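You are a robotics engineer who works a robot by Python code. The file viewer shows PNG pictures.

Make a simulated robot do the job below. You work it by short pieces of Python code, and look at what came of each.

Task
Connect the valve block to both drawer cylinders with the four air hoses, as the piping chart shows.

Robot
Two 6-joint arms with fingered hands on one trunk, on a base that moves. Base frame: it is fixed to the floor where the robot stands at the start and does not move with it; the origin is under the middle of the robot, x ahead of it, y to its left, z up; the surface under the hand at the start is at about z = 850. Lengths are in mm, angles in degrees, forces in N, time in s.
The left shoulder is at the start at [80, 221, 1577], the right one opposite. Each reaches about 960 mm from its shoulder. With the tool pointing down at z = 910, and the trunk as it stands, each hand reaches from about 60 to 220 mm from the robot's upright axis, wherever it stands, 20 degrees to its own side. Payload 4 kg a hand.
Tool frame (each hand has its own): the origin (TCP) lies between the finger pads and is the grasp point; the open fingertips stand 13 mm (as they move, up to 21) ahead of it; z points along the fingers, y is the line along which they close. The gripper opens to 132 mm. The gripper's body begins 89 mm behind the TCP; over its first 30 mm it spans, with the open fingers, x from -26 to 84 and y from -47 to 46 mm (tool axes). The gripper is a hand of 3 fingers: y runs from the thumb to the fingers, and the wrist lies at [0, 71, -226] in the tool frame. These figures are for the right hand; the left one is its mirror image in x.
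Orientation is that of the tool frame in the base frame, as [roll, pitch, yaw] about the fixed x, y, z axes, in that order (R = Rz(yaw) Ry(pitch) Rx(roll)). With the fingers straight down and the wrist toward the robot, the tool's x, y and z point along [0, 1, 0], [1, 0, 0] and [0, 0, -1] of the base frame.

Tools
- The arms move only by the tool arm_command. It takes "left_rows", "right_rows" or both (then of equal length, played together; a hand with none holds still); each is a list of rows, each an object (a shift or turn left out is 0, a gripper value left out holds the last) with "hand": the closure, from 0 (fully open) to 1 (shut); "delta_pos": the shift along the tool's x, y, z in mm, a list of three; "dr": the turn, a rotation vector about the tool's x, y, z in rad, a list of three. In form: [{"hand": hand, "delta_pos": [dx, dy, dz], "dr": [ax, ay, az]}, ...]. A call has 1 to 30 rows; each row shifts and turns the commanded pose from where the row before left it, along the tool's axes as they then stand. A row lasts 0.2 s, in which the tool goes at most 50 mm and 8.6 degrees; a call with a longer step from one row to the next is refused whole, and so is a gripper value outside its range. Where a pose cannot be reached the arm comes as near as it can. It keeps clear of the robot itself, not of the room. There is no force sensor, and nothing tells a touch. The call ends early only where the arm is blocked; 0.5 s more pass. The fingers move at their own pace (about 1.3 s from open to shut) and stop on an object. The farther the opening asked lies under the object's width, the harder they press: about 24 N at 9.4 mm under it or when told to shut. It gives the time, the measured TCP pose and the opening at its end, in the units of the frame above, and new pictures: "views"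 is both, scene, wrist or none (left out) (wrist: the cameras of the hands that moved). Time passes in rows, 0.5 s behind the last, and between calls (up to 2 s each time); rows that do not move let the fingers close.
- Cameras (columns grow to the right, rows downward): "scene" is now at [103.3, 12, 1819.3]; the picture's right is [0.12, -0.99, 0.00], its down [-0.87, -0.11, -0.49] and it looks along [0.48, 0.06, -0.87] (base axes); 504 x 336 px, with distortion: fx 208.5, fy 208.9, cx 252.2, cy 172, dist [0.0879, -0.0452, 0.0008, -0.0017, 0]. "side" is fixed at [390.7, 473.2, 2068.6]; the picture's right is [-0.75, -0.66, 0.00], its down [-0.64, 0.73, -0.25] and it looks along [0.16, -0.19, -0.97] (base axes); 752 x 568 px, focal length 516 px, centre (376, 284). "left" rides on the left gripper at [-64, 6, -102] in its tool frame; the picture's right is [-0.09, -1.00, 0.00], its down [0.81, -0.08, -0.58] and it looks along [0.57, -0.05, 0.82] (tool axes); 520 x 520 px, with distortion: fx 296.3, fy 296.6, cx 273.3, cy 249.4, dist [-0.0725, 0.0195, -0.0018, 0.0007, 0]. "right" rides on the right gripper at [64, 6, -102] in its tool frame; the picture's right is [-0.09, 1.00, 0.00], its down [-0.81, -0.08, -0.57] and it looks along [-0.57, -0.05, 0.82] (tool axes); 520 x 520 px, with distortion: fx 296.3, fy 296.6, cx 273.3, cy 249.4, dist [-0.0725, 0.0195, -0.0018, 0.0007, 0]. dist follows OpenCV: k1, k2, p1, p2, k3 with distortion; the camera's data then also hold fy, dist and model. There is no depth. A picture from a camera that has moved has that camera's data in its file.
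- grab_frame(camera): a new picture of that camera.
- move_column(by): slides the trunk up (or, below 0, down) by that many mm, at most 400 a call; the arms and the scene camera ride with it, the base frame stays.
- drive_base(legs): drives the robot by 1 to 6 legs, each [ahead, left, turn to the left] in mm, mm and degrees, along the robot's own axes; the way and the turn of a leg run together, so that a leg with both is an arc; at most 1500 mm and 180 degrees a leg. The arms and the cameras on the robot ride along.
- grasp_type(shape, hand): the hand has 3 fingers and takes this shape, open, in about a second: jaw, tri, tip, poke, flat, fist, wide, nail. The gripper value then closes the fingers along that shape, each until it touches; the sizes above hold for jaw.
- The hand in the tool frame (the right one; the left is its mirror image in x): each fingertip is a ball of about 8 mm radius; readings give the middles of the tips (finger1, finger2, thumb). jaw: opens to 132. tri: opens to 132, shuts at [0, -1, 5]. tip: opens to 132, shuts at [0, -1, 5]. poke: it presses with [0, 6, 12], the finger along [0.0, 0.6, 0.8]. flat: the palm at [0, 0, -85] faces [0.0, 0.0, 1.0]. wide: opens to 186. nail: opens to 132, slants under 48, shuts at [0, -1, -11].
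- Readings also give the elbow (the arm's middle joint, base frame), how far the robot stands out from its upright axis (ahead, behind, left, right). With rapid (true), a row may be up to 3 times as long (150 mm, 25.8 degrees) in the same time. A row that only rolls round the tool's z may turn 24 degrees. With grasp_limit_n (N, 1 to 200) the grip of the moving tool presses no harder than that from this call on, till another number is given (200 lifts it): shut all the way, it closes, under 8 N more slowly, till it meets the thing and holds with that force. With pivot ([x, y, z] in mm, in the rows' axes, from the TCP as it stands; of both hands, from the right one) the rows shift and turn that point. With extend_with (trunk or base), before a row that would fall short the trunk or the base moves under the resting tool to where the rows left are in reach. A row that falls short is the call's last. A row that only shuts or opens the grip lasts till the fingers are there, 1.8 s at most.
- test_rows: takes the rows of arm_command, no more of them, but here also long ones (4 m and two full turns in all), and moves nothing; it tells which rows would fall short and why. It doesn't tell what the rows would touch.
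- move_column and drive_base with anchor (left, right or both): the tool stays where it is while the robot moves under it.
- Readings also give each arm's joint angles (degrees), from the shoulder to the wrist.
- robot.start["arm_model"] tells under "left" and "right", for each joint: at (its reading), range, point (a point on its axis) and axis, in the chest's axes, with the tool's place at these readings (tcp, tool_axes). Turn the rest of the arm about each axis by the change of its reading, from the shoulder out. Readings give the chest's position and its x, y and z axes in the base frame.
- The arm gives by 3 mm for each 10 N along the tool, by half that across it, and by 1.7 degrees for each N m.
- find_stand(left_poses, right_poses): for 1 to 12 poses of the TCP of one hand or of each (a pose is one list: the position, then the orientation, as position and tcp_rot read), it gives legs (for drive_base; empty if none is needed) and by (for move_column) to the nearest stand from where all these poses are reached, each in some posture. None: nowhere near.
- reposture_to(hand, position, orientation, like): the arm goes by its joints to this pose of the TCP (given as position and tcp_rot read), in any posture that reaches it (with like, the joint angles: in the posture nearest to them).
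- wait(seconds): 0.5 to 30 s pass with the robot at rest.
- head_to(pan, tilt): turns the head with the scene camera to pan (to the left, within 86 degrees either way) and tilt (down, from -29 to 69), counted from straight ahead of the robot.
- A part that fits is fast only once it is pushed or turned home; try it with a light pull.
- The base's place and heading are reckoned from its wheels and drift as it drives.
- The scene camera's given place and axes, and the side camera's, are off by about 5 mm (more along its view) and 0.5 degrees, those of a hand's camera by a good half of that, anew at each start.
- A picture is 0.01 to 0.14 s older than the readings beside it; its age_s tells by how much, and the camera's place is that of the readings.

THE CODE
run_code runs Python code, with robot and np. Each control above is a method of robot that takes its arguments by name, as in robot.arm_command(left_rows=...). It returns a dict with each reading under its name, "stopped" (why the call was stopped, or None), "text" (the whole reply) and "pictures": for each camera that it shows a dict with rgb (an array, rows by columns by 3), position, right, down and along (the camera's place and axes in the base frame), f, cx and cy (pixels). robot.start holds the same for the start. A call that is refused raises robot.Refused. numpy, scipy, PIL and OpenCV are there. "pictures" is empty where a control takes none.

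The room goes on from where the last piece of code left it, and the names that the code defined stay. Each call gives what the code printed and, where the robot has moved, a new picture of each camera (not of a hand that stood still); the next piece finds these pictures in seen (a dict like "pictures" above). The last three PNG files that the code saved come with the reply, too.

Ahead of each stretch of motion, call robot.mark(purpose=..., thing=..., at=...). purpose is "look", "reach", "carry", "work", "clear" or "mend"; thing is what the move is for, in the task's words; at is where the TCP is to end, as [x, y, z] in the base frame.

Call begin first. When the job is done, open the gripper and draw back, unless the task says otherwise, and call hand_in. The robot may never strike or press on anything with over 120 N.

Request:
begin()

```text
The code runs in /workdir/runs/start0.
time_s: 0.0
left_position: [392.5, 805.3, 1205.6]
left_tcp_rot: [-179.8, 0.1, 90.0]
left_gripper_width: 131.7
left_shape: jaw
left_fingertips: [[-11.6, 73.1, 4.8], [11.7, 74.1, 4.6], [0.1, -75.6, 4.3]]
left_joint angles: [56.9, 62.6, 0.0, 33.2, -36.4, -115.2, -67.0]
left_elbow: [270.7, 513.1, 1440.4]
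right_position: [677.7, -80.6, 1106.3]
right_tcp_rot: [-179.9, 0.1, 90.0]
right_gripper_width: 132.1
right_shape: jaw
right_fingertips: [[12.1, 74.1, 5.8], [-11.8, 73.9, 5.0], [0.0, -75.0, 3.8]]
right_joint angles: [-11.7, 65.2, 0.0, 10.7, 8.3, -115.0, 12.5]
right_elbow: [428.7, -148.6, 1453.7]
trunk travel left (down, up): [-829.0, 11.0]
robot x, y, heading: [3.8, 0.1, -0.1]
stands out: [810.0, 290.0, 858.0, 302.0]
chest position: [5.3, 3.6, 1577.0]
chest axes: [[1.0, 0.0, -0.0034], [0.0, 1.0, -0.0021], [0.0034, 0.0021, 1.0]]
head pan, tilt: [6.9, 60.7]
at 0 s; pictures: scene, right, left, side
```

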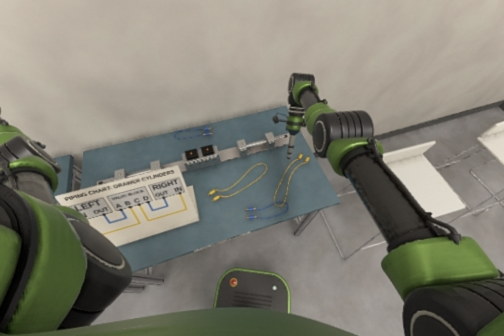

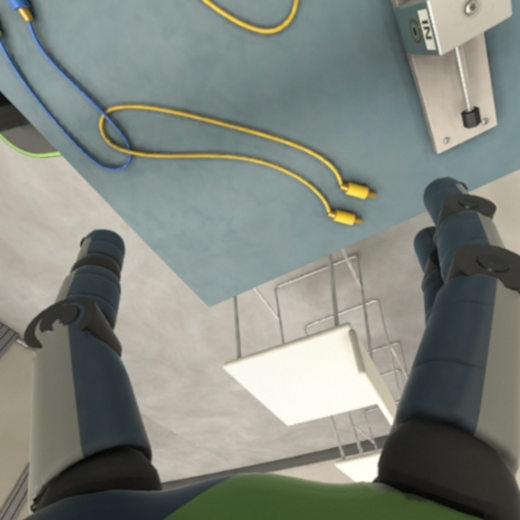

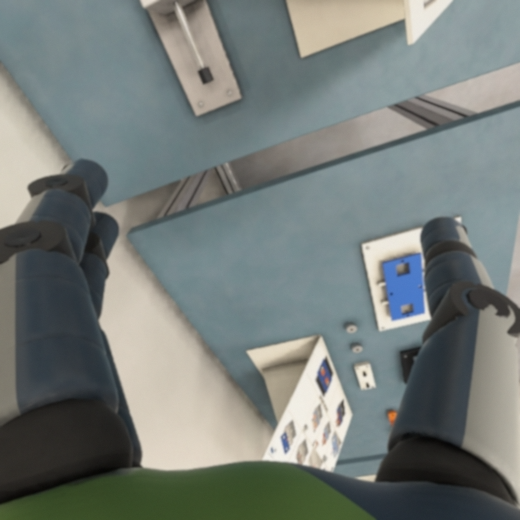

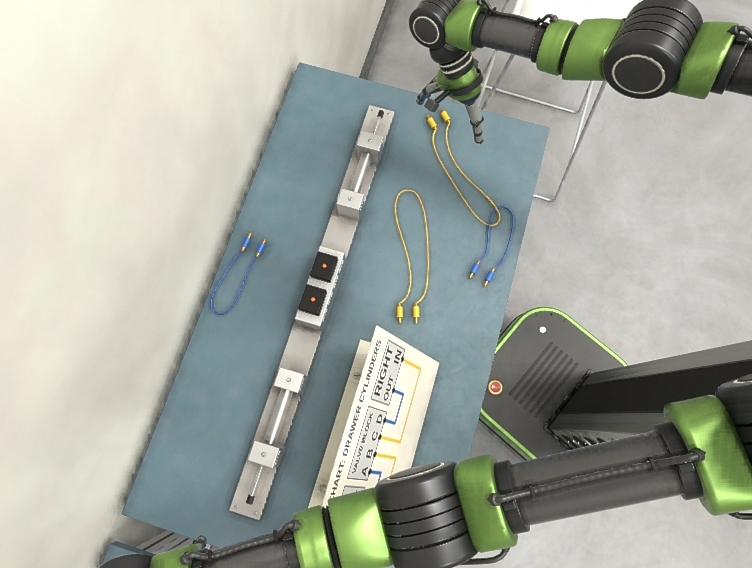

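```python
from PIL import Image
import cv2, json
print(robot.start.keys())
for k,v in robot.start['pictures'].items():
    print(k, {a:(b if a!='rgb' else b.shape) for a,b in v.items()})
print(robot.start['arm_model'])
def up(p, box, s, name):
    im = Image.fromarray(p['rgb'] if isinstance(p,dict) else p).crop(box)
    im = im.resize((int(im.width*s), int(im.height*s)), Image.BICUBIC)
    im.save(name)
P0=robot.start['pictures']
up(P0['scene'],(40,90,340,270),4,'a.png')
up(P0['side'],(180,60,560,540),2.5,'b.png')
```

```text
dict_keys(['stopped', 'text', 'time_s', 'left_position', 'left_tcp_rot', 'left_gripper_width', 'left_shape', 'left_fingertips', 'left_joint angles', 'left_elbow', 'right_position', 'right_tcp_rot', 'right_gripper_width', 'right_shape', 'right_fingertips', 'right_joint angles', 'right_elbow', 'trunk travel left (down, up)', 'robot x, y, heading', 'stands out', 'chest position', 'chest axes', 'head pan, tilt', 'pictures', 'arm_model'])
scene {'position': array([ 103.3,   12. , 1819.3]), 'right': array([ 0.1195, -0.9928,  0.0017]), 'down': array([-0.8678, -0.1053, -0.4857]), 'along': array([ 0.4824,  0.0566, -0.8741]), 'f': 208.5, 'cx': 252.2, 'cy': 172.0, 'fy': 208.9, 'dist': array([ 0.0879, -0.0452,  0.0008, -0.0017,  0.    ]), 'model': 'radial', 'age_s': 0.031, 'rgb': (336, 504, 3)}
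right {'position': array([ 683.6,  -16.1, 1207.7]), 'right': array([ 0.9957, -0.0927, -0.0019]), 'down': array([-0.0746, -0.8138,  0.5764]), 'along': array([-0.055 , -0.5738, -0.8171]), 'f': 296.3, 'cx': 273.3, 'cy': 249.4, 'fy': 296.6, 'dist': array([-0.0725,  0.0195, -0.0018,  0.0007,  0.    ]), 'model': 'radial', 'age_s': 0.038, 'rgb': (520, 520, 3)}
left {'position': array([ 398.9,  741.8, 1306.8]), 'right': array([-0.9955, -0.0947,  0.0029]), 'down': array([-0.0758,  0.8154,  0.5739]), 'along': array([-0.0567,  0.5711, -0.8189]), 'f': 296.3, 'cx': 273.3, 'cy': 249.4, 'fy': 296.6, 'dist': array([-0.0725,  0.0195, -0.0018,  0.0007,  0.    ]), 'model': 'radial', 'age_s': 0.037, 'rgb': (520, 520, 3)}
side {'position': array([ 390.7,  473.2, 2068.6]), 'right': array([-0.7495, -0.662 ,  0.    ]), 'down': array([-0.6415,  0.7262, -0.247 ]), 'along': array([ 0.1635, -0.1851, -0.969 ]), 'f': 515.7, 'cx': 376.0, 'cy': 284.0, 'age_s': 0.048, 'rgb': (568, 752, 3)}
{'left': {'at': [56.87, 62.58, 0.0, 33.19, -36.41, -115.17, -67.02], 'range': [[-107.0, 107.0], [-66.0, 124.0], [0.0, 0.0], [2.0, 147.0], [-164.0, 164.0], [-115.0, 115.0], [-172.0, 172.0]], 'point': [[74.2, 217.2, 104.5], [74.6, 217.5, 0.9], [129.4, 301.2, -50.6], [266.5, 511.2, -136.8], [328.2, 605.6, -163.2], [454.6, 799.3, -138.9], [409.9, 799.5, -192.8]], 'axis': [[-0.0034, -0.0021, 1.0], [0.8374, -0.5465, 0.0017], [0.0, 0.0, 0.0], [0.8374, -0.5465, 0.0017], [-0.5434, -0.833, -0.1042], [0.7086, -0.3886, -0.5889], [0.6384, -0.0022, 0.7697]], 'slides': [False, False, False, False, False, False, False], 'tcp': [385.2, 800.0, -364.9], 'tool_axes': [[-0.0001, 1.0, 0.0029], [1.0, 0.0001, 0.0057], [0.0057, 0.0029, -1.0]]}, 'right': {'at': [-11.68, 65.21, 0.0, 10.74, 8.28, -115.02, 12.49], 'range': [[-107.0, 107.0], [-66.0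, 124.0], [0.0, 0.0], [2.0, 147.0], [-164.0, 164.0], [-115.0, 115.0], [-172.0, 172.0]], 'point': [[74.3, -224.4, 103.5], [74.6, -224.2, -0.1], [174.8, -203.4, -46.9], [424.0, -151.8, -121.5], [519.1, -132.1, -184.5], [740.3, -86.3, -240.2], [695.6, -86.1, -294.0]], 'axis': [[0.0034, 0.0021, -1.0], [0.2024, -0.9793, -0.0014], [0.0, 0.0, 0.0], [0.2024, -0.9793, -0.0014], [0.9508, 0.1968, -0.2392], [0.1665, -0.9759, -0.1413], [-0.6389, 0.0024, -0.7693]], 'slides': [False, False, False, False, False, False, False], 'tcp': [670.7, -85.6, -466.1], 'tool_axes': [[-0.0001, 1.0, 0.0032], [1.0, 0.0, 0.0051], [0.0051, 0.0032, -1.0]]}}
at 0 s; pictures: a.png, b.png
```

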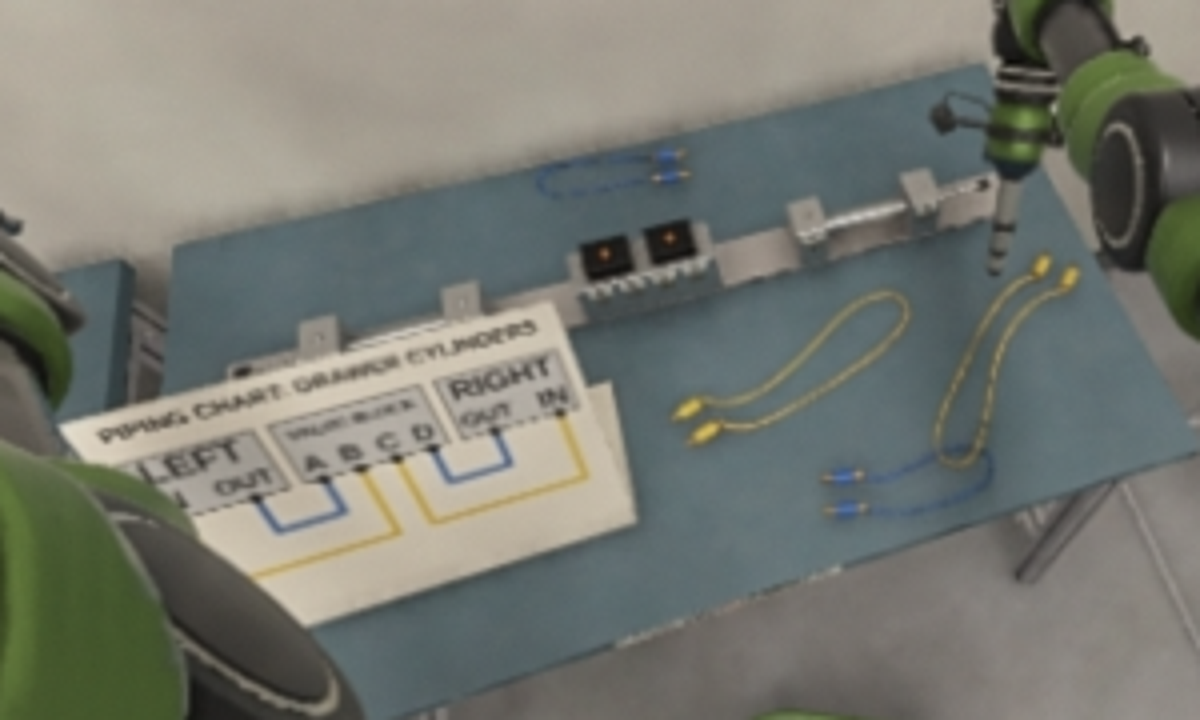

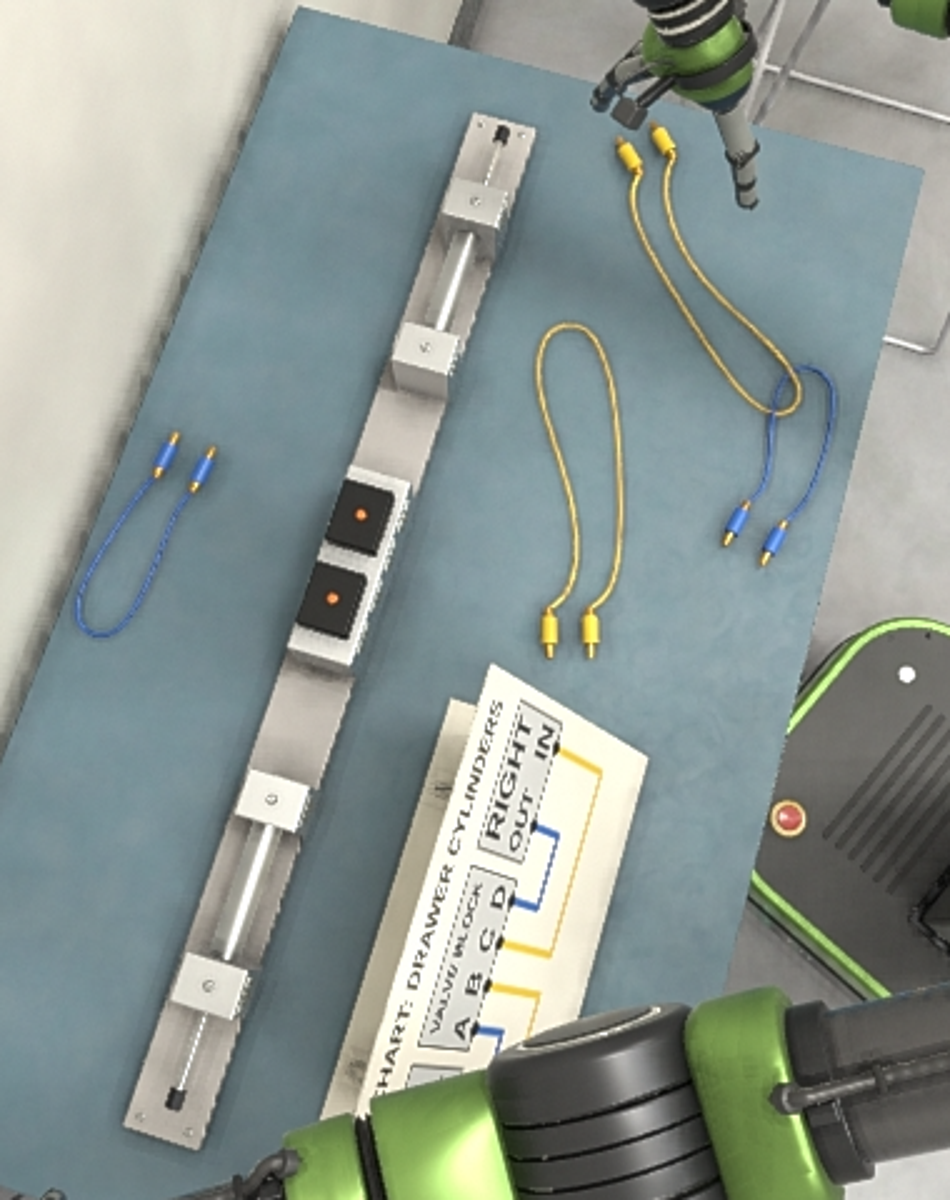

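```python
from scipy.spatial.transform import Rotation as Rot
np.set_printoptions(precision=2, suppress=True, linewidth=160)
def Kof(p): return np.array([[p['f'],0,p['cx']],[0,p.get('fy',p['f']),p['cy']],[0,0,1.]])
def Rc(p): return np.array([p['right'],p['down'],p['along']],float).T
def ray(p,uv):
    d=np.array(p.get('dist',np.zeros(5)),float)
    n=cv2.undistortPointsIter(np.array([[uv]],float),Kof(p),d,None,None,(3,50,1e-9))[0,0]
    v=Rc(p)@np.array([n[0],n[1],1]); return np.array(p['position'],float), v/np.linalg.norm(v)
def onz(p,uv,z):
    o,v=ray(p,uv); return o+v*(z-o[2])/v[2]
def onplane(p,uv,p0,n):
    o,v=ray(p,uv); return o+v*((np.array(p0)-o)@n)/(v@n)
def proj(p,X):
    X=np.atleast_2d(np.array(X,float)); c=(X-p['position'])@Rc(p)
    d=np.array(p.get('dist',np.zeros(5)),float)
    return cv2.projectPoints(c,np.zeros(3),np.zeros(3),Kof(p),d)[0][:,0].squeeze()
def tri(*obs):
    A=np.zeros((3,3));b=np.zeros(3);rs=[]
    for p,uv in obs:
        o,v=ray(p,uv);M=np.eye(3)-np.outer(v,v);A+=M;b+=M@o;rs.append((o,M))
    X=np.linalg.solve(A,b); return X,[round(float(np.linalg.norm(M@(X-o))),1) for o,M in rs]
def sc(u,v): return ((u+.5)/4+40-.5,(v+.5)/4+90-.5)
def sd(u,v): return ((u+.5)/2.5+180-.5,(v+.5)/2.5+60-.5)
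S,D=P0['scene'],P0['side']
pairs={'valveL btn':((605,254),(332,598)),'valveR btn':((670,238),(360,514)),
'Rin screw':((918,184),(475,202)),'Rout screw':((806,214),(425,347)),'Lout screw':((461,298),(271,799)),'Lin screw':((319,335),(208,985)),
'Y1a':((689,408),(550,630)),'Y1b':((705,432),(590,630)),'Y2a':((1041,266),(628,155)),'Y2b':((1069,277),(663,140)),
'B1a':((845,477),(737,521)),'B1b':((847,510),(774,541)),'B2a':((668,157),(167,455)),'B2b':((671,175),(203,470)),
'chart TR':((553,301),(492,663)),'chart BR':((636,522),(649,758)),'chart base':((610,381),(451,699)),'table FR':((980,65),(299,8))}
for k,(a,b) in pairs.items(): print(k,*tri((S,sc(*a)),(D,sd(*b))), onz(D,sd(*b),850))
for nm,uv in {'railRb':(473,114),'railRf':(537,128),'railLb':(123,1127),'railLf':(199,1150),'tab near R':(922,170),'tab near':(727,980),'tab far':(0,760)}.items(): print(nm,onz(D,sd(*uv),855))
print('chart TL',onz(S,sc(60,427),1050))
up(P0['right'],(300,0,520,260),4,'a.png')
up(P0['left'],(120,0,520,160),3,'b.png')
```

```text
valveL btn [658.45 381.66 948.87] [5.3, 5.3] [686.89 370.08 850.  ]
valveR btn [693.26 308.06 947.43] [5.2, 5.2] [724.24 290.04 850.  ]
Rin screw [826.95   2.06 937.88] [6.0, 6.0] [866.03 -39.93 850.  ]
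Rout screw [763.18 144.77 932.79] [5.6, 5.6] [795.23 116.39 850.  ]
Lout screw [581.77 544.07 932.46] [2.8, 2.8] [598.12 547.59 850.  ]
Lin screw [515.2  690.93 927.45] [2.8, 2.8] [526.19 704.16 850.  ]
Y1a [503.47 258.33 856.56] [4.8, 4.8] [508.06 254.21 850.  ]
Y1b [475.03 232.51 854.5 ] [4.7, 4.7] [479.21 228.73 850.  ]
Y2a [ 774.29 -179.91  853.68] [7.6, 7.6] [ 781.19 -188.73  850.  ]
Y2b [ 757.48 -216.58  857.37] [6.8, 6.8] [ 764.79 -227.11  850.  ]
B1a [438.03  54.09 853.61] [4.3, 4.3] [441.56  49.92 850.  ]
B1b [398.06  46.65 855.21] [4.5, 4.5] [401.63  41.84 850.  ]
B2a [905.15 376.55 847.87] [6.7, 6.7] [910.04 372.46 850.  ]
B2b [866.46 363.49 853.3 ] [5.1, 5.1] [872.11 359.92 850.  ]
chart TR [ 496.63  350.63 1106.42] [3.6, 3.6] [528.63 315.24 850.  ]
chart BR [355.33 288.38 856.12] [3.9, 3.9] [358.45 285.29 850.  ]
chart base [532.01 368.95 846.61] [4.0, 4.0] [534.92 366.93 850.  ]
table FR [1160.28  -81.14  845.16] [11.1, 11.1] [1167.25  -88.72  850.  ]
railRb [ 934.86 -114.26  855.  ]
railRf [ 872.72 -146.69  855.  ]
railLb [498.31 836.65 855.  ]
railLf [435.47 805.93 855.  ]
tab near R [ 536.23 -377.32  855.  ]
tab near [179.68 391.94 855.  ]
tab far [812.02 689.03 855.  ]
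chart TL [ 333.27  793.04 1050.  ]
at 0 s; pictures: a.png, b.png
```

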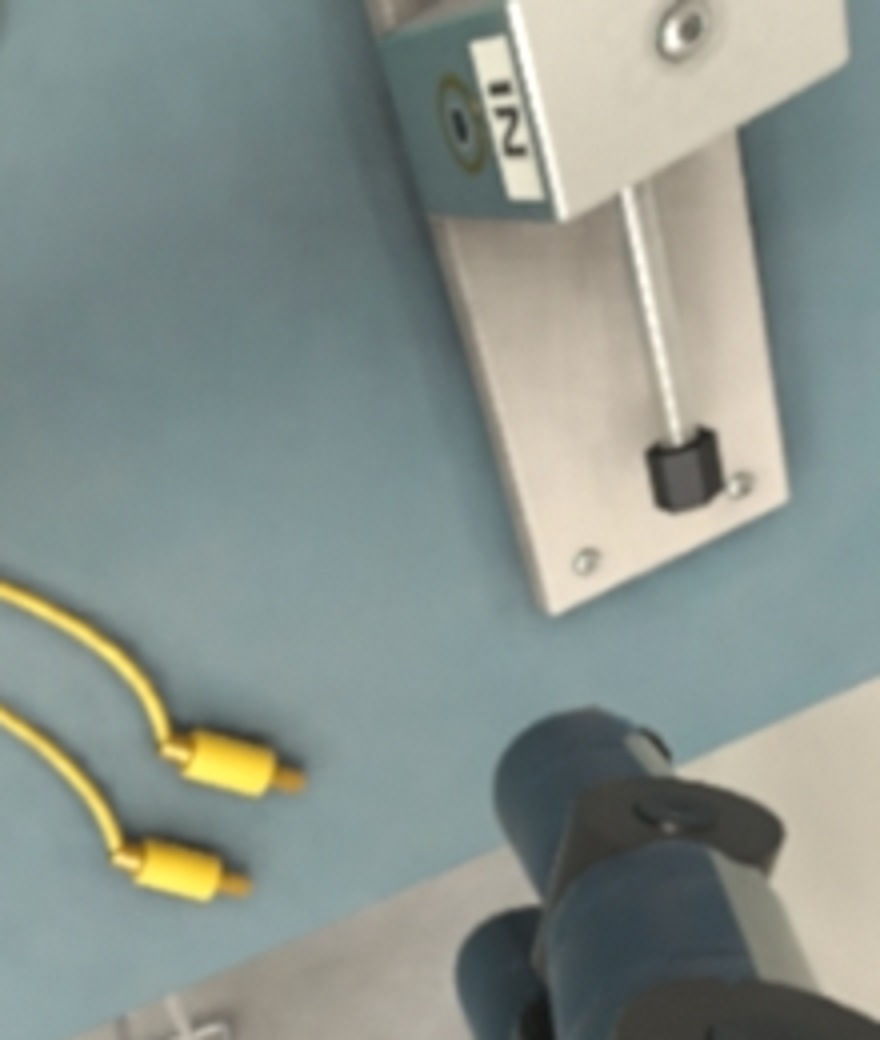

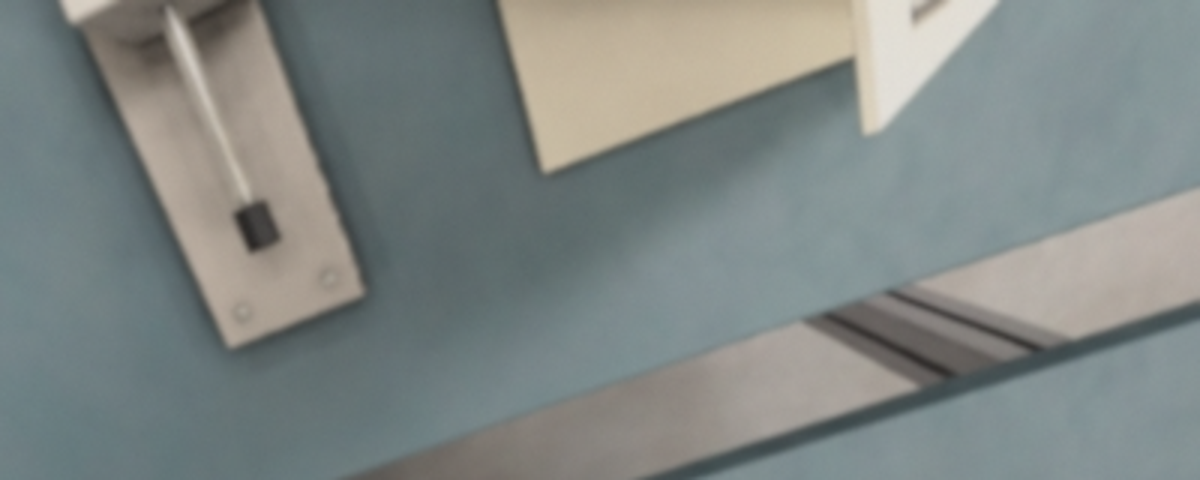

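```python
def avg(cam,n=6):
    ps=[robot.grab_frame(camera=cam) for _ in range(n)]
    ps=[p['pictures'][cam] if 'pictures' in p else p for p in ps]
    q=dict(ps[-1]); q['rgb']=np.mean([p['rgb'].astype(float) for p in ps],0).round().astype(np.uint8); return q
R0=avg('right',4); D0=avg('side',4)
def zoom(p,box,s,name,grid=10):
    from PIL import ImageDraw
    im=Image.fromarray(p['rgb']).crop(box); im=im.resize((int(im.width*s),int(im.height*s)),Image.BICUBIC)
    d=ImageDraw.Draw(im)
    for u in range(-(-box[0]//grid)*grid,box[2],grid):
        x=(u-box[0]+.5)*s; d.line([(x,0),(x,8)],fill='red'); d.text((x+2,8),str(u),fill='red')
    for v in range(-(-box[1]//grid)*grid,box[3],grid):
        y=(v-box[1]+.5)*s; d.line([(0,y),(8,y)],fill='red'); d.text((10,y-5),str(v),fill='red')
    if name: im.save(name)
    return im
zoom(R0,(315,170,390,235),14,'a.png')
zoom(R0,(0,0,170,190),6,'b.png')
zoom(R0,(385,0,460,70),14,'c.png')
```

```text
at 0 s; pictures: a.png, b.png, c.png
```

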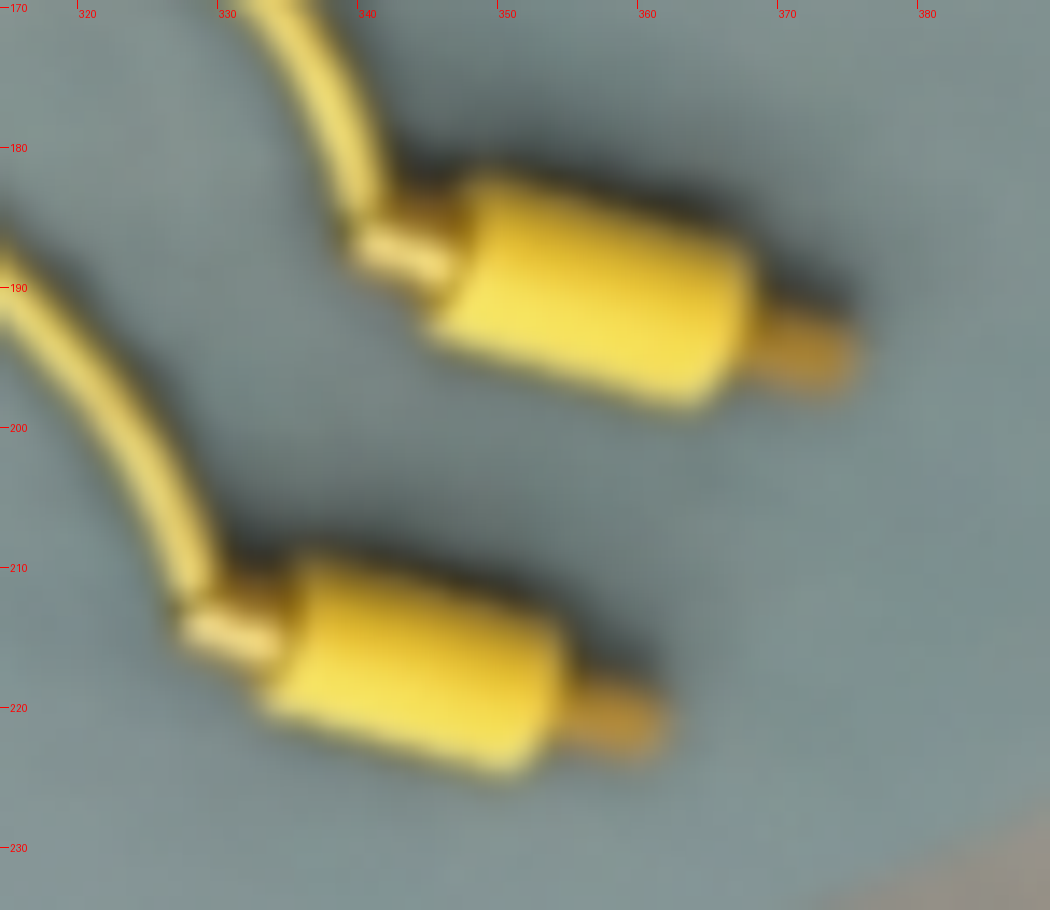

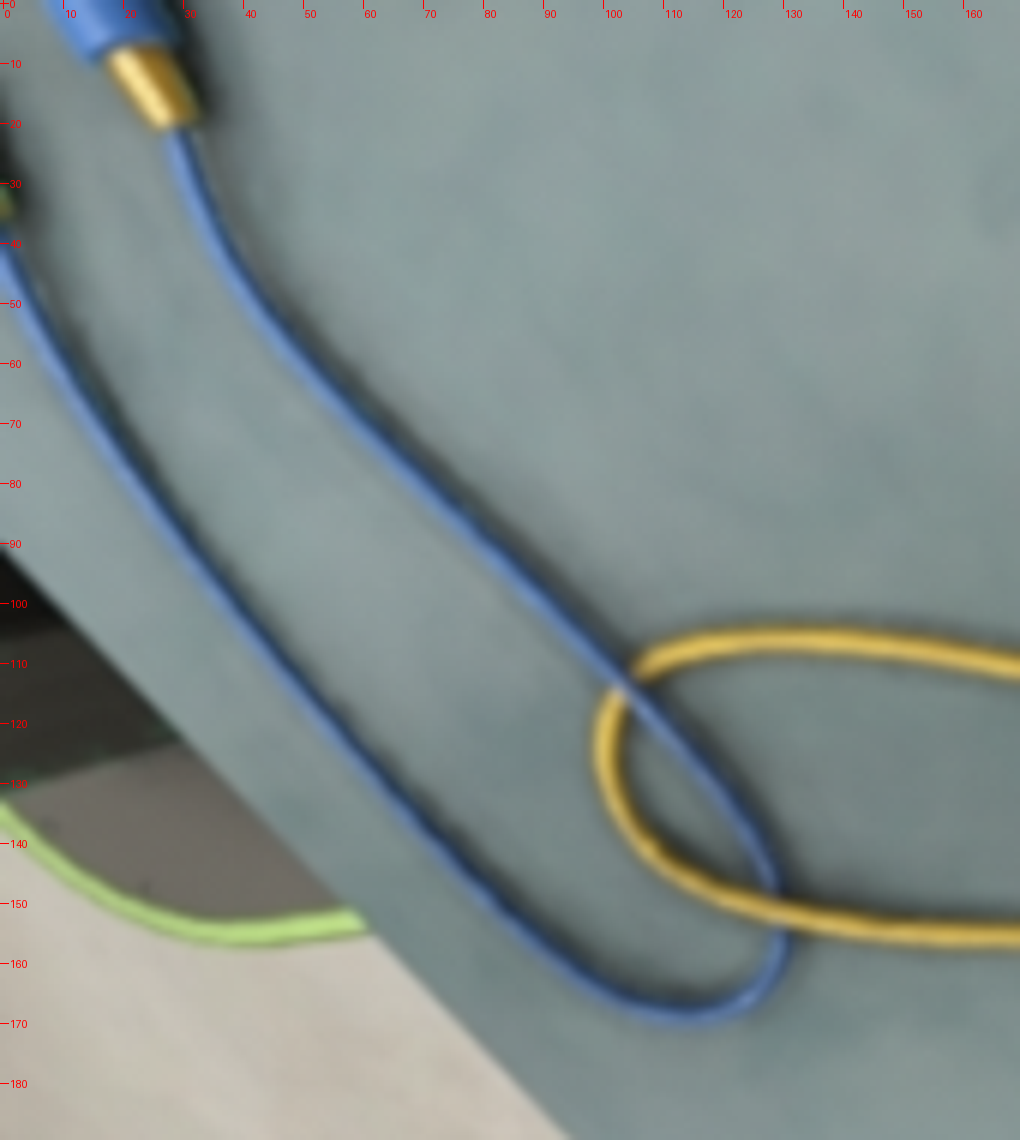

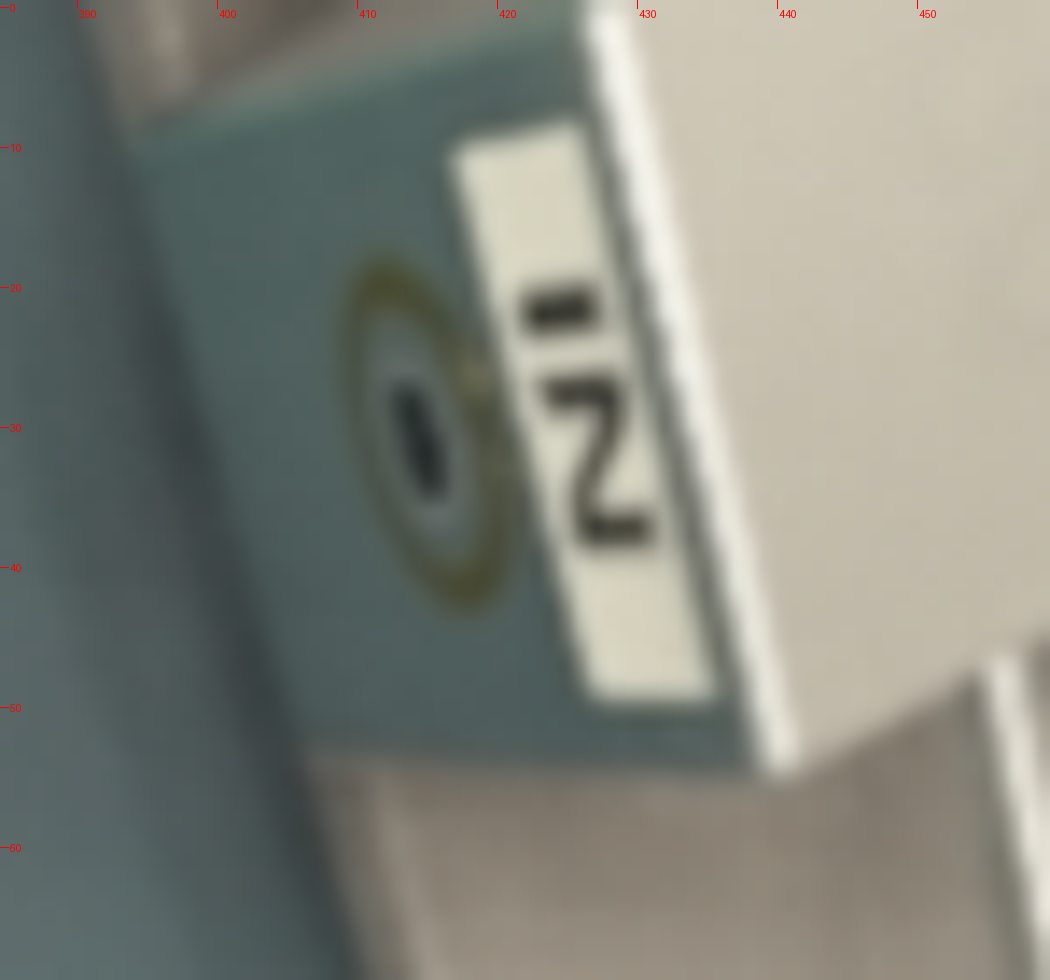

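```python
z=857.5
for nm,pts in {'a':[(340,185.5),(346.5,188),(366,193),(376,195.3),(358,184),(354.5,196.3)],'b':[(328,212.5),(334.5,214.8),(353,219.5),(362.3,221.5),(345,211.2),(341.8,222.8)]}.items():
    X=np.array([onz(R0,p,z) for p in pts]); print(nm,X[:4],np.linalg.norm(np.diff(X[:4],axis=0),axis=1))
    o=R0['position']; v1=ray(R0,pts[4])[1]; v2=ray(R0,pts[5])[1]; print('dia',np.arccos(v1@v2)*np.linalg.norm(X[4:].mean(0)-o))
print(tri((R0,(356.3,190.4)),(D0,sd(628,155))),tri((R0,(343.7,217)),(D0,sd(663,140))))
print('screw',tri((R0,(471,7.5)),(D0,sd(475,202))))
print('rail corner',tri((R0,(437.5,153)),(D0,sd(537,128))),tri((R0,(497,124)),(D0,sd(473,114))))
ang=np.radians(24.65); N=np.array([np.cos(ang),np.sin(ang),0]); T=np.array([-np.sin(ang),np.cos(ang),0]); Z=np.array([0,0,1.])
def nt(X): X=np.array(X,float); return np.stack([X@N,X@T,X@Z],-1)
def xyz(n,t,z): return n*N+t*T+z*Z
for n0 in (728,732,736):
    print(n0,[nt(onplane(R0,uv,xyz(n0,0,0),N)) for uv in [(414.4,31),(411.5,17.5),(418,43.3),(414,27),(415.3,35.3),(440,54.5),(406,53)]])
def L(pts): X=np.array([onz(D0,sd(*p),852) for p in pts]); return np.linalg.norm(np.diff(X,axis=0),axis=1).sum()
print('Y1',L([(552,608),(570,590),(577,550),(568,490),(548,420),(538,370),(546,337),(570,324),(595,337),(612,390),(621,480),(617,560),(608,592),(592,608)]))
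print('B1',L([(748,502),(765,482),(770,430),(778,390),(795,370),(815,368),(832,385),(833,420),(818,470),(800,505),(785,521)]))
print('B2',L([(157,476),(125,520),(90,575),(78,610),(85,632),(105,636),(130,615),(155,570),(175,515),(193,491)]))
print('Y2',L([(638,175),(632,205),(650,255),(700,335),(740,395),(775,413),(798,398),(790,368),(750,325),(690,265),(668,215),(666,180),(673,160)]))
im1=zoom(D0,(300,310,470,520),5,'a.png',20)
S0=avg('scene',4); zoom(S0,(45,150,215,260),7,'b.png'); zoom(S0,(170,130,240,180),14,'c.png')
```

```text
a [[ 752.92 -171.65  857.5 ]
 [ 761.29 -175.77  857.5 ]
 [ 786.74 -184.84  857.5 ]
 [ 800.02 -189.19  857.5 ]] [ 9.33 27.01 13.98]
dia 15.874611535108155
b [[ 738.18 -208.86  857.5 ]
 [ 746.93 -213.12  857.5 ]
 [ 772.24 -222.6   857.5 ]
 [ 785.17 -226.88  857.5 ]] [ 9.73 27.03 13.62]
dia 16.025516153502675
(array([ 756.82, -148.19,  925.15]), [0.4, 0.4]) (array([ 753.86, -204.72,  884.42]), [2.3, 2.3])
screw (array([831.82,  -3.51, 935.59]), [0.8, 0.8])
rail corner (array([ 863.89, -136.02,  872.09]), [2.4, 2.4]) (array([ 931.17, -110.18,  861.27]), [1.1, 1.1])
728 [array([ 728.  , -350.31,  892.99]), array([ 728.  , -339.34,  894.41]), array([ 728.  , -360.8 ,  893.77]), array([ 728.  , -347.05,  894.4 ]), array([ 728.  , -353.92,  892.47]), array([ 728.  , -369.52,  931.62]), array([ 728.  , -370.22,  857.42])]
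732 [array([ 732.  , -352.1 ,  881.88]), array([ 732.  , -340.73,  883.36]), array([ 732.  , -362.95,  882.69]), array([ 732.  , -348.72,  883.35]), array([ 732.  , -355.83,  881.35]), array([ 732.  , -371.98,  921.88]), array([ 732.  , -372.71,  845.07])]
736 [array([ 736.  , -353.88,  870.78]), array([ 736.  , -342.13,  872.31]), array([ 736.  , -365.1 ,  871.62]), array([ 736.  , -350.39,  872.3 ]), array([ 736.  , -357.75,  870.23]), array([ 736.  , -374.44,  912.14]), array([ 736.  , -375.19,  832.72])]
Y1 645.3835586684702
B1 356.83765303424866
B2 363.1525631024402
Y2 650.6519295864696
at 0 s; pictures: a.png, b.png, c.png
```

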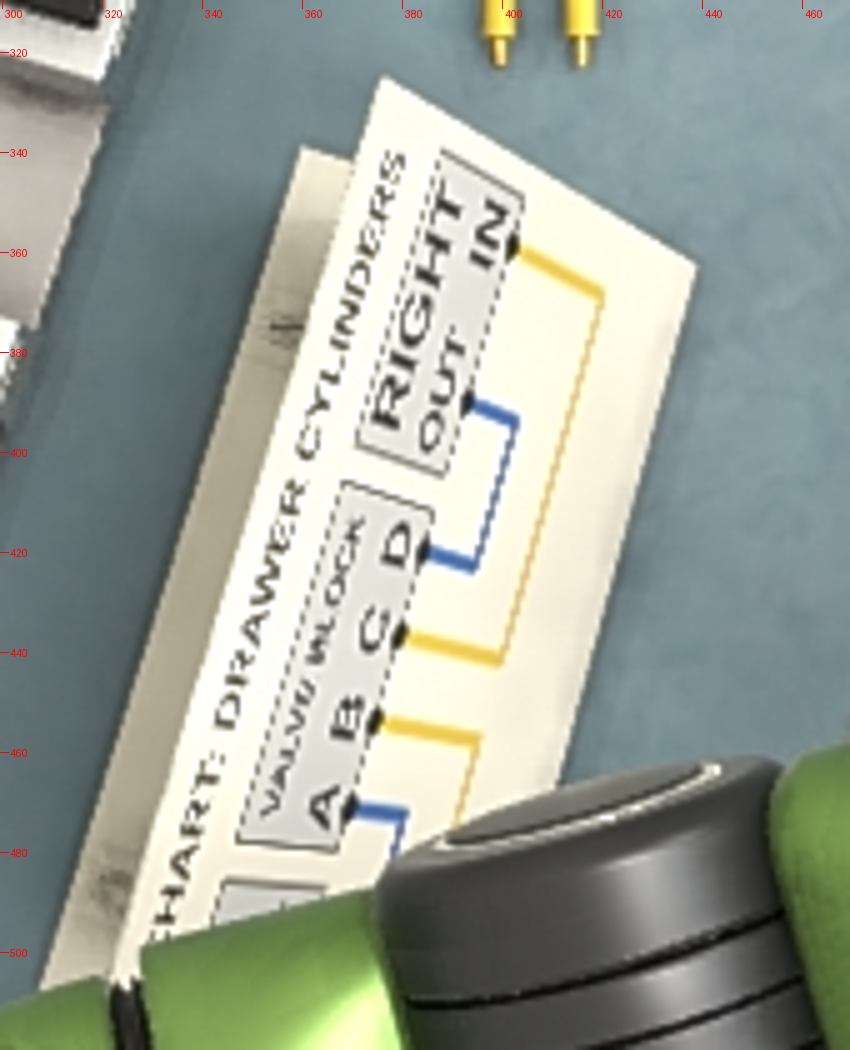

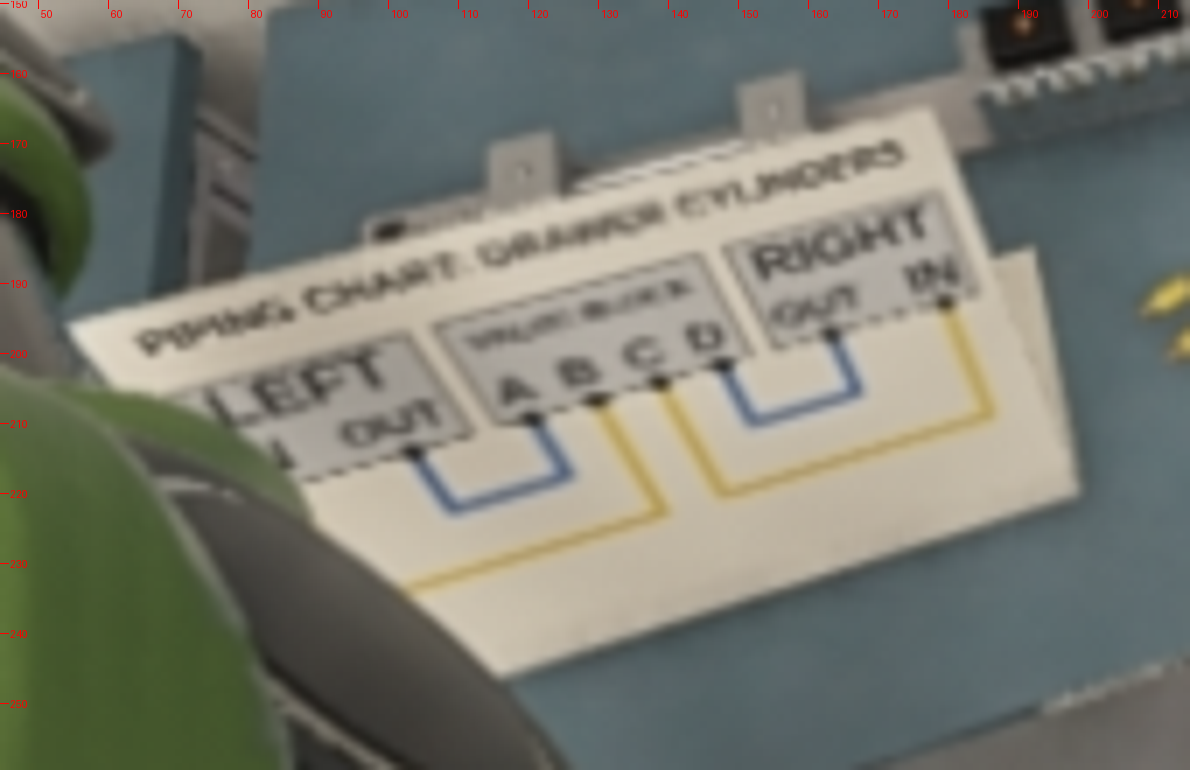

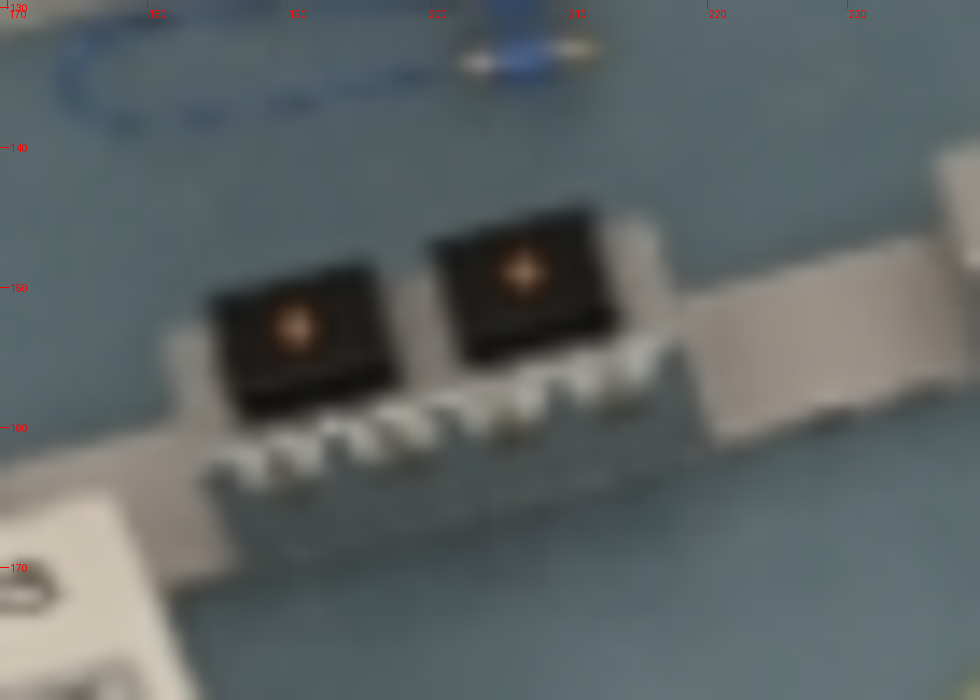

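```python
from scipy.optimize import least_squares
AM=robot.start['arm_model']; JI=[0,1,3,4,5,6]
def rotm(a,th):
    a=np.array(a,float); a=a/np.linalg.norm(a); K=np.array([[0,-a[2],a[1]],[a[2],0,-a[0]],[-a[1],a[0],0]])
    return np.eye(3)+np.sin(th)*K+(1-np.cos(th))*K@K
def fk(h,q):
    m=AM[h]; R=np.eye(3); t=np.zeros(3); pts=[]; axs=[]
    for j,qq in zip(JI,q):
        p=np.array(m['point'][j]); a=np.array(m['axis'][j]); pts.append(R@p+t); axs.append(R@a/np.linalg.norm(a))
        Rj=rotm(a,np.radians(qq-m['at'][j])); t=R@(p-Rj@p)+t; R=R@Rj
    return R@np.array(m['tcp'])+t, R@np.array(m['tool_axes']).T, np.array(pts), np.array(axs)
LIM={h:np.array([AM[h]['range'][j] for j in JI]) for h in AM}
def ik_c(h,p,R,q0,it=60):
    q=np.array(q0,float); lo,hi=LIM[h].T
    for i in range(it):
        tp,tR,pts,axs=fk(h,q); e=np.r_[p-tp,Rot.from_matrix(R@tR.T).as_rotvec()*300]
        if np.linalg.norm(e)<0.2: break
        J=np.r_[np.cross(axs,tp-pts).T,axs.T*300]
        dq=np.linalg.solve(J.T@J+np.eye(6)*30,J.T@e); s=np.abs(dq).max(); dq*=min(1,0.4/s)
        q=np.clip(q+np.degrees(dq),lo,hi)
    return q,np.linalg.norm(e)
def chest_of(st):  # st=(x,y,heading,zchest)
    Rz=rotm(Z,np.radians(st[2])); return np.array([st[0],st[1],st[3]])+Rz@np.array([1.5,3.5,0]), Rz
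def Rtool(h,d,roll=0):
    # plug direction d (horizontal), camera behind the plug; roll about the plug axis (deg, + leans the hand to the left of d)
    d=np.array(d,float); d/=np.linalg.norm(d); x=-d if h=='right' else d
    z=rotm(d,-np.radians(roll))@(-Z); return np.array([x,np.cross(z,x),z]).T
def ik(h,p,R,st,q0=None):
    c,Rz=chest_of(st); pc=Rz.T@(p-c); Rcc=Rz.T@R; out=[]
    seeds=[q0] if q0 is not None else [[0,50,40,a,b,c7] for a,b,c7 in [(0,-90,0),(45,-80,-90),(-45,-80,90),(45,-80,90),(-45,-80,-90),(0,-50,150),(0,-50,-150)]]
    for s in seeds:
        q,e=ik_c(h,pc,Rcc,s)
        if e<1.5 and not any(np.abs(q-o).max()<2 for o in out): out.append(q)
    return out
def body(h,q,st):
    c,Rz=chest_of(st); tp,tR,pts,_=fk(h,q); return pts@Rz.T+c, Rz@tp+c, Rz@tR
def segd(a,b,c,d):
    s=np.linspace(0,1,25)[:,None]; P=a+(b-a)*s; u=np.clip((P-c)@(d-c)/((d-c)@(d-c)),0,1)[:,None]; return np.linalg.norm(P-(c+u*(d-c)),axis=1).min()
CH0,CH1=xyz(600,110,1108),xyz(600,580,1108)
print('chart TL',nt(onz(S0,(54,195.5),1106)), nt(onz(P0['left'],(301,57.5),852)))
def dirv(a): return np.cos(np.radians(a))*N+np.sin(np.radians(a))*T
plugs={'Y1a':((550,610),(550,657)),'Y1b':((591,610),(590,657)),'B1a':((748,502),(727,546)),'B1b':((785,521),(763,565)),'B2a':((157,476),(177,433)),'B2b':((193,491),(213,448)),'Y2a':((638,175),(620,139)),'Y2b':((673,160),(655,124))}
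for k,(a,b) in plugs.items():
    a,b=nt(onz(D0,sd(*a),858)),nt(onz(D0,sd(*b),858)); print(k,(a+b)/2,np.degrees(np.arctan2(b[1]-a[1],b[0]-a[0])).round(1))
for k,uv in {'Lin':(208,985),'Lout':(271,799),'Rout':(425,347),'Rin':(475,202)}.items(): print(k,nt(onz(D0,sd(*uv),934)))
for k,uv in {'vL':(332,598),'vR':(360,514)}.items(): print(k,nt(onz(D0,sd(*uv),950)))
for h in ('left','right'):
    q=[AM[h]['at'][j] for j in JI]; pts,tp,tR=body(h,q,(3.8,0.1,-0.1,1577)); print(pts,tp)
    print(proj(D0,pts))
```

```text
chart TL [ 599.    539.52 1106.  ] [640.23 531.14 852.  ]
Y1a [566.77  23.95 858.  ] 106.2
Y1b [529.73  12.76 858.  ] 104.5
B1a [ 421.77 -133.42  858.  ] 79.9
B1b [ 383.1  -125.03  858.  ] 78.6
B2a [979.8 -39.6 858. ] -94.0
B2b [940.36 -35.21 858.  ] -94.4
Y2a [ 629.2  -490.42  858.  ] -50.4
Y2b [ 598.49 -518.26  858.  ] -50.8
Lin [756.8  409.95 934.  ]
Lout [756.86 249.53 934.  ]
Rout [ 756.22 -191.91  934.  ]
Rin [ 755.43 -351.68  934.  ]
vL [760.08  67.7  950.  ]
vR [760.6  -13.37 950.  ]
[[  79.89  220.67 1681.5 ]
 [  80.29  220.97 1577.9 ]
 [ 272.7   514.33 1440.2 ]
 [ 334.56  608.62 1413.8 ]
 [ 461.3   802.1  1438.1 ]
 [ 416.6   802.38 1384.2 ]] [ 391.9   802.92 1212.1 ]
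[[932.16 439.13]
 [813.17 434.04]
 [430.24 515.07]
 [335.13 538.38]
 [127.48 604.73]
 [174.2  616.88]]
[[  79.21 -220.93 1680.5 ]
 [  79.51 -220.73 1576.9 ]
 [ 429.04 -148.94 1455.5 ]
 [ 524.17 -129.41 1392.5 ]
 [ 745.45  -83.99 1336.8 ]
 [ 700.75  -83.72 1283.  ]] [ 675.86  -83.17 1110.9 ]
[[1163.8    47.08]
 [1020.7   113.79]
 [ 652.13   49.79]
 [ 571.48   51.01]
 [ 437.02   16.47]
 [ 452.81   53.33]]
at 0 s; pictures: none, as the robot has not moved
```

```python
PT={'Lin':410,'Lout':250,'A':88,'B':48,'C':8,'D':-32,'Rout':-192,'Rin':-352}
def stand(n,t,hd,z): p=xyz(n,t,0); return (p[0],p[1],24.65+hd,z)
CH0,CH1=xyz(600,110,1108),xyz(600,540,1108)
def evalp(h,p,R,st,q0=None):
    res=[]
    for q in ik(h,p+np.array([0,0,5]),R,st,q0):
        pts,tp,tR=body(h,q,st)
        cl=min(segd(pts[2],pts[4],CH0,CH1),segd(pts[1],pts[2],CH0,CH1))
        res.append((q.round(),round(cl)))
    return res
poses={}
for k,t in PT.items(): poses[k]=(xyz(705,t,897),0)
for k,(n,t,a) in {'Y1a':(567,22,105),'Y1b':(530,11,105),'B1a':(422,-135,80),'B1b':(383,-127,80),'B2a':(980,-38,-94),'B2b':(940,-34,-94),'Y2a':(628,-488,-50),'Y2b':(597,-516,-50)}.items(): poses[k]=(xyz(n,t,858),a)
import time
def report(st,names=None,hands=('left','right')):
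    for k in names or poses:
        p,a=poses[k]
        for h in hands:
            r=evalp(h,p,Rtool(h,dirv(a)),st)
            if r: print('  ',k,h,[(list(q.astype(int)),c) for q,c in r].__repr__().replace('np.int64','').replace('(','').replace(')',''))
for st in [stand(120,30,0,1500),stand(140,30,0,1580),stand(140,30,0,1400)]:
    print(st); report(st)
```

```text
(np.float64(96.55247596796055), np.float64(77.31506570168844), 24.65, 1500)
   Lin left [[10, 22, 68, -40, -84, -97], 32]
   Lout left [[-8, 21, 69, -40, -95, -84], 31]
   A left [[-25, 30, 54, -36, -101, -67], 61]
   A right [[-34, 51, 15, -32, -92, -49], 75]
   B left [[-28, 35, 47, -35, -101, -63], 89]
   B right [[-31, 39, 38, -34, -100, -58], 67]
   C left [[-32, 40, 37, -33, -99, -57], 120]
   C right [[-28, 34, 48, -35, -101, -63], 86]
   D right [[-24, 30, 55, -37, -101, -68], 113]
   Rout right [[-8, 21, 69, -40, -95, -84], 245]
   Rin right [[10, 22, 68, -40, -83, -98], 369]
   Y1a left [[-26, 17, 68, 28, -115, 46], 49]
   Y1a right [[-33, -3, 94, -14, -53, -158], 148]
   Y1b left [[-29, 13, 74, 30, -115, 50], 73]
   Y1b right [[-35, -9, 99, -16, -53, -155], 182]
   B1a left [[-54, 19, 65, 29, -113, 48], 240]
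   B1a right [[-23, -32, 116, -27, -52, -136], 340]
   B1b left [[-57, 14, 73, 31, -113, 52], 260]
   B1b right [[-33, -37, 118, -32, -55, -124], 365]
   Y2a right [[28, 30, 49, -37, -95, -65], 460]
   Y2b right [[32, 27, 54, -38, -94, -70], 473]
(np.float64(114.72992575515782), np.float64(85.65654753850387), 24.65, 1580)
   Lin left [[10, 21, 54, -41, -73, -89], 56]
   Lout left [[-8, 21, 55, -40, -85, -75], 55]
   A left [[-26, 33, 35, -35, -89, -57], 89]
   B left [[-29, 43, 16, -34, -83, -49], 127]
   C right [[-29, 40, 22, -34, -85, -51], 98]
   D right [[-25, 32, 37, -36, -89, -58], 119]
   Rout right [[-8, 21, 56, -40, -85, -75], 247]
   Rin right [[11, 22, 55, -42, -73, -89], 374]
   Y1a left [[-27, 19, 51, 26, -101, 40], 48]
   Y1a right [[-35, -3, 80, -19, -40, -150], 148]
   Y1b left [[-30, 14, 59, 28, -102, 44], 71]
   Y1b right [[-37, -9, 85, -21, -41, -147], 182]
   B1a left [[-56, 23, 46, 28, -98, 42], 241]
   B1a right [[-26, -31, 101, -35, -42, -123], 340]
   B1b left [[-59, 17, 55, 30, -99, 46], 258]
   B1b right [[-38, -35, 103, -41, -47, -109], 365]
   Y2b right [[33, 33, 29, -39, -79, -59], 497]
(np.float64(114.72992575515782), np.float64(85.65654753850387), 24.65, 1400)
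   Lin left [[10, 19, 89, -40, -97, -109], 7]
   Lout left [[-8, 19, 89, -42, -109, -96], 7]
   Rout right [[-8, 19, 89, -42, -109, -96], 244]
   Rin right [[11, 19, 89, -40, -97, -110], 366]
   Y1a right [[-35, -5, 112, -13, -69, -160], 148]
   Y1b right [[-37, -11, 118, -15, -70, -158], 182]
   B1a right [[-26, -37, 135, -25, -67, -140], 340]
   B1b right [[-38, -42, 137, -31, -69, -128], 365]
   Y2a right [[28, 24, 75, -40, -111, -79], 447]
   Y2b right [[33, 22, 78, -41, -109, -83], 460]
at 0 s; pictures: none, as the robot has not moved
```

```python
zoom(D0,(470,290,752,480),4,'a.png',20)
zoom(S0,(100,190,360,336),4,'b.png',20)
for uv in [(535,308),(480,412),(549,414),(575,385),(495,386),(543,329)]: print(uv,[onz(D0,uv,z) for z in (150,250,350)])
for uv in [(254,268),(217,280),(289,285),(233,282),(275,287)]: print(uv,[onz(S0,uv,z) for z in (150,250,350)])
print('btn',tri((D0,(495,386)),(S0,(233,282))))
for uv in [(295,235),(320,212),(165,282),(130,290),(150,268)]: print(uv,nt(onz(S0,uv,0)))
for n in (150,190,230):
  for t in (-100,0,100):
    for hd in (0,15,30):
      ok=[]
      for zc in (1350,1400,1450,1500,1580):
        st=stand(n,t,hd,zc); p,a=poses['B2b']
        for h in ('right',):
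            r=evalp(h,p,Rtool(h,dirv(a)),st,[0,60,20,0,-100,0])
            if r: ok.append((zc,h,r[0][0]))
      if ok: print(n,t,hd,ok)
```

```text
(535, 308) [array([ 200.03, -222.26,  150.  ]), array([ 209.97, -186.01,  250.  ]), array([ 219.91, -149.76,  350.  ])]
(480, 412) [array([117.2 , 215.56, 150.  ]), array([131.45, 228.99, 250.  ]), array([145.71, 242.41, 350.  ])]
(549, 414) [array([-73.75,  56.25, 150.  ]), array([-49.54,  77.98, 250.  ]), array([-25.33,  99.71, 350.  ])]
(575, 385) [array([-83.32, -89.4 , 150.  ]), array([-58.61, -60.07, 250.  ]), array([-33.91, -30.75, 350.  ])]
(495, 386) [array([133.72, 107.1 , 150.  ]), array([147.12, 126.18, 250.  ]), array([160.51, 145.26, 350.  ])]
(543, 329) [array([ 128.85, -177.81,  150.  ]), array([ 142.5 , -143.88,  250.  ]), array([ 156.15, -109.94,  350.  ])]
(254, 268) [array([242.78,  12.39, 150.  ]), array([234.42,  12.37, 250.  ]), array([226.07,  12.34, 350.  ])]
(217, 280) [array([139.35, 260.68, 150.  ]), array([137.19, 245.79, 250.  ]), array([135.03, 230.89, 350.  ])]
(289, 285) [array([ 168.97, -240.25,  150.  ]), array([ 165.04, -225.14,  250.  ]), array([ 161.1 , -210.03,  350.  ])]
(233, 282) [array([139.9 , 147.66, 150.  ]), array([137.71, 139.53, 250.  ]), array([135.52, 131.4 , 350.  ])]
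(275, 287) [array([ 145.04, -144.88,  150.  ]), array([ 142.54, -135.48,  250.  ]), array([ 140.04, -126.08,  350.  ])]
btn (array([143.64, 134.04, 272.12]), [7.4, 7.4])
(295, 235) [ 369.48 -503.61   -0.  ]
(320, 212) [ 487.08 -797.08    0.  ]
(165, 282) [359.58 569.94   0.  ]
(130, 290) [389.57 815.56   0.  ]
(150, 268) [492.87 669.11   0.  ]
230 0 30 [(1450, 'right', array([  19.,   46.,   29.,   10., -113.,   15.]))]
at 0 s; pictures: a.png, b.png
```

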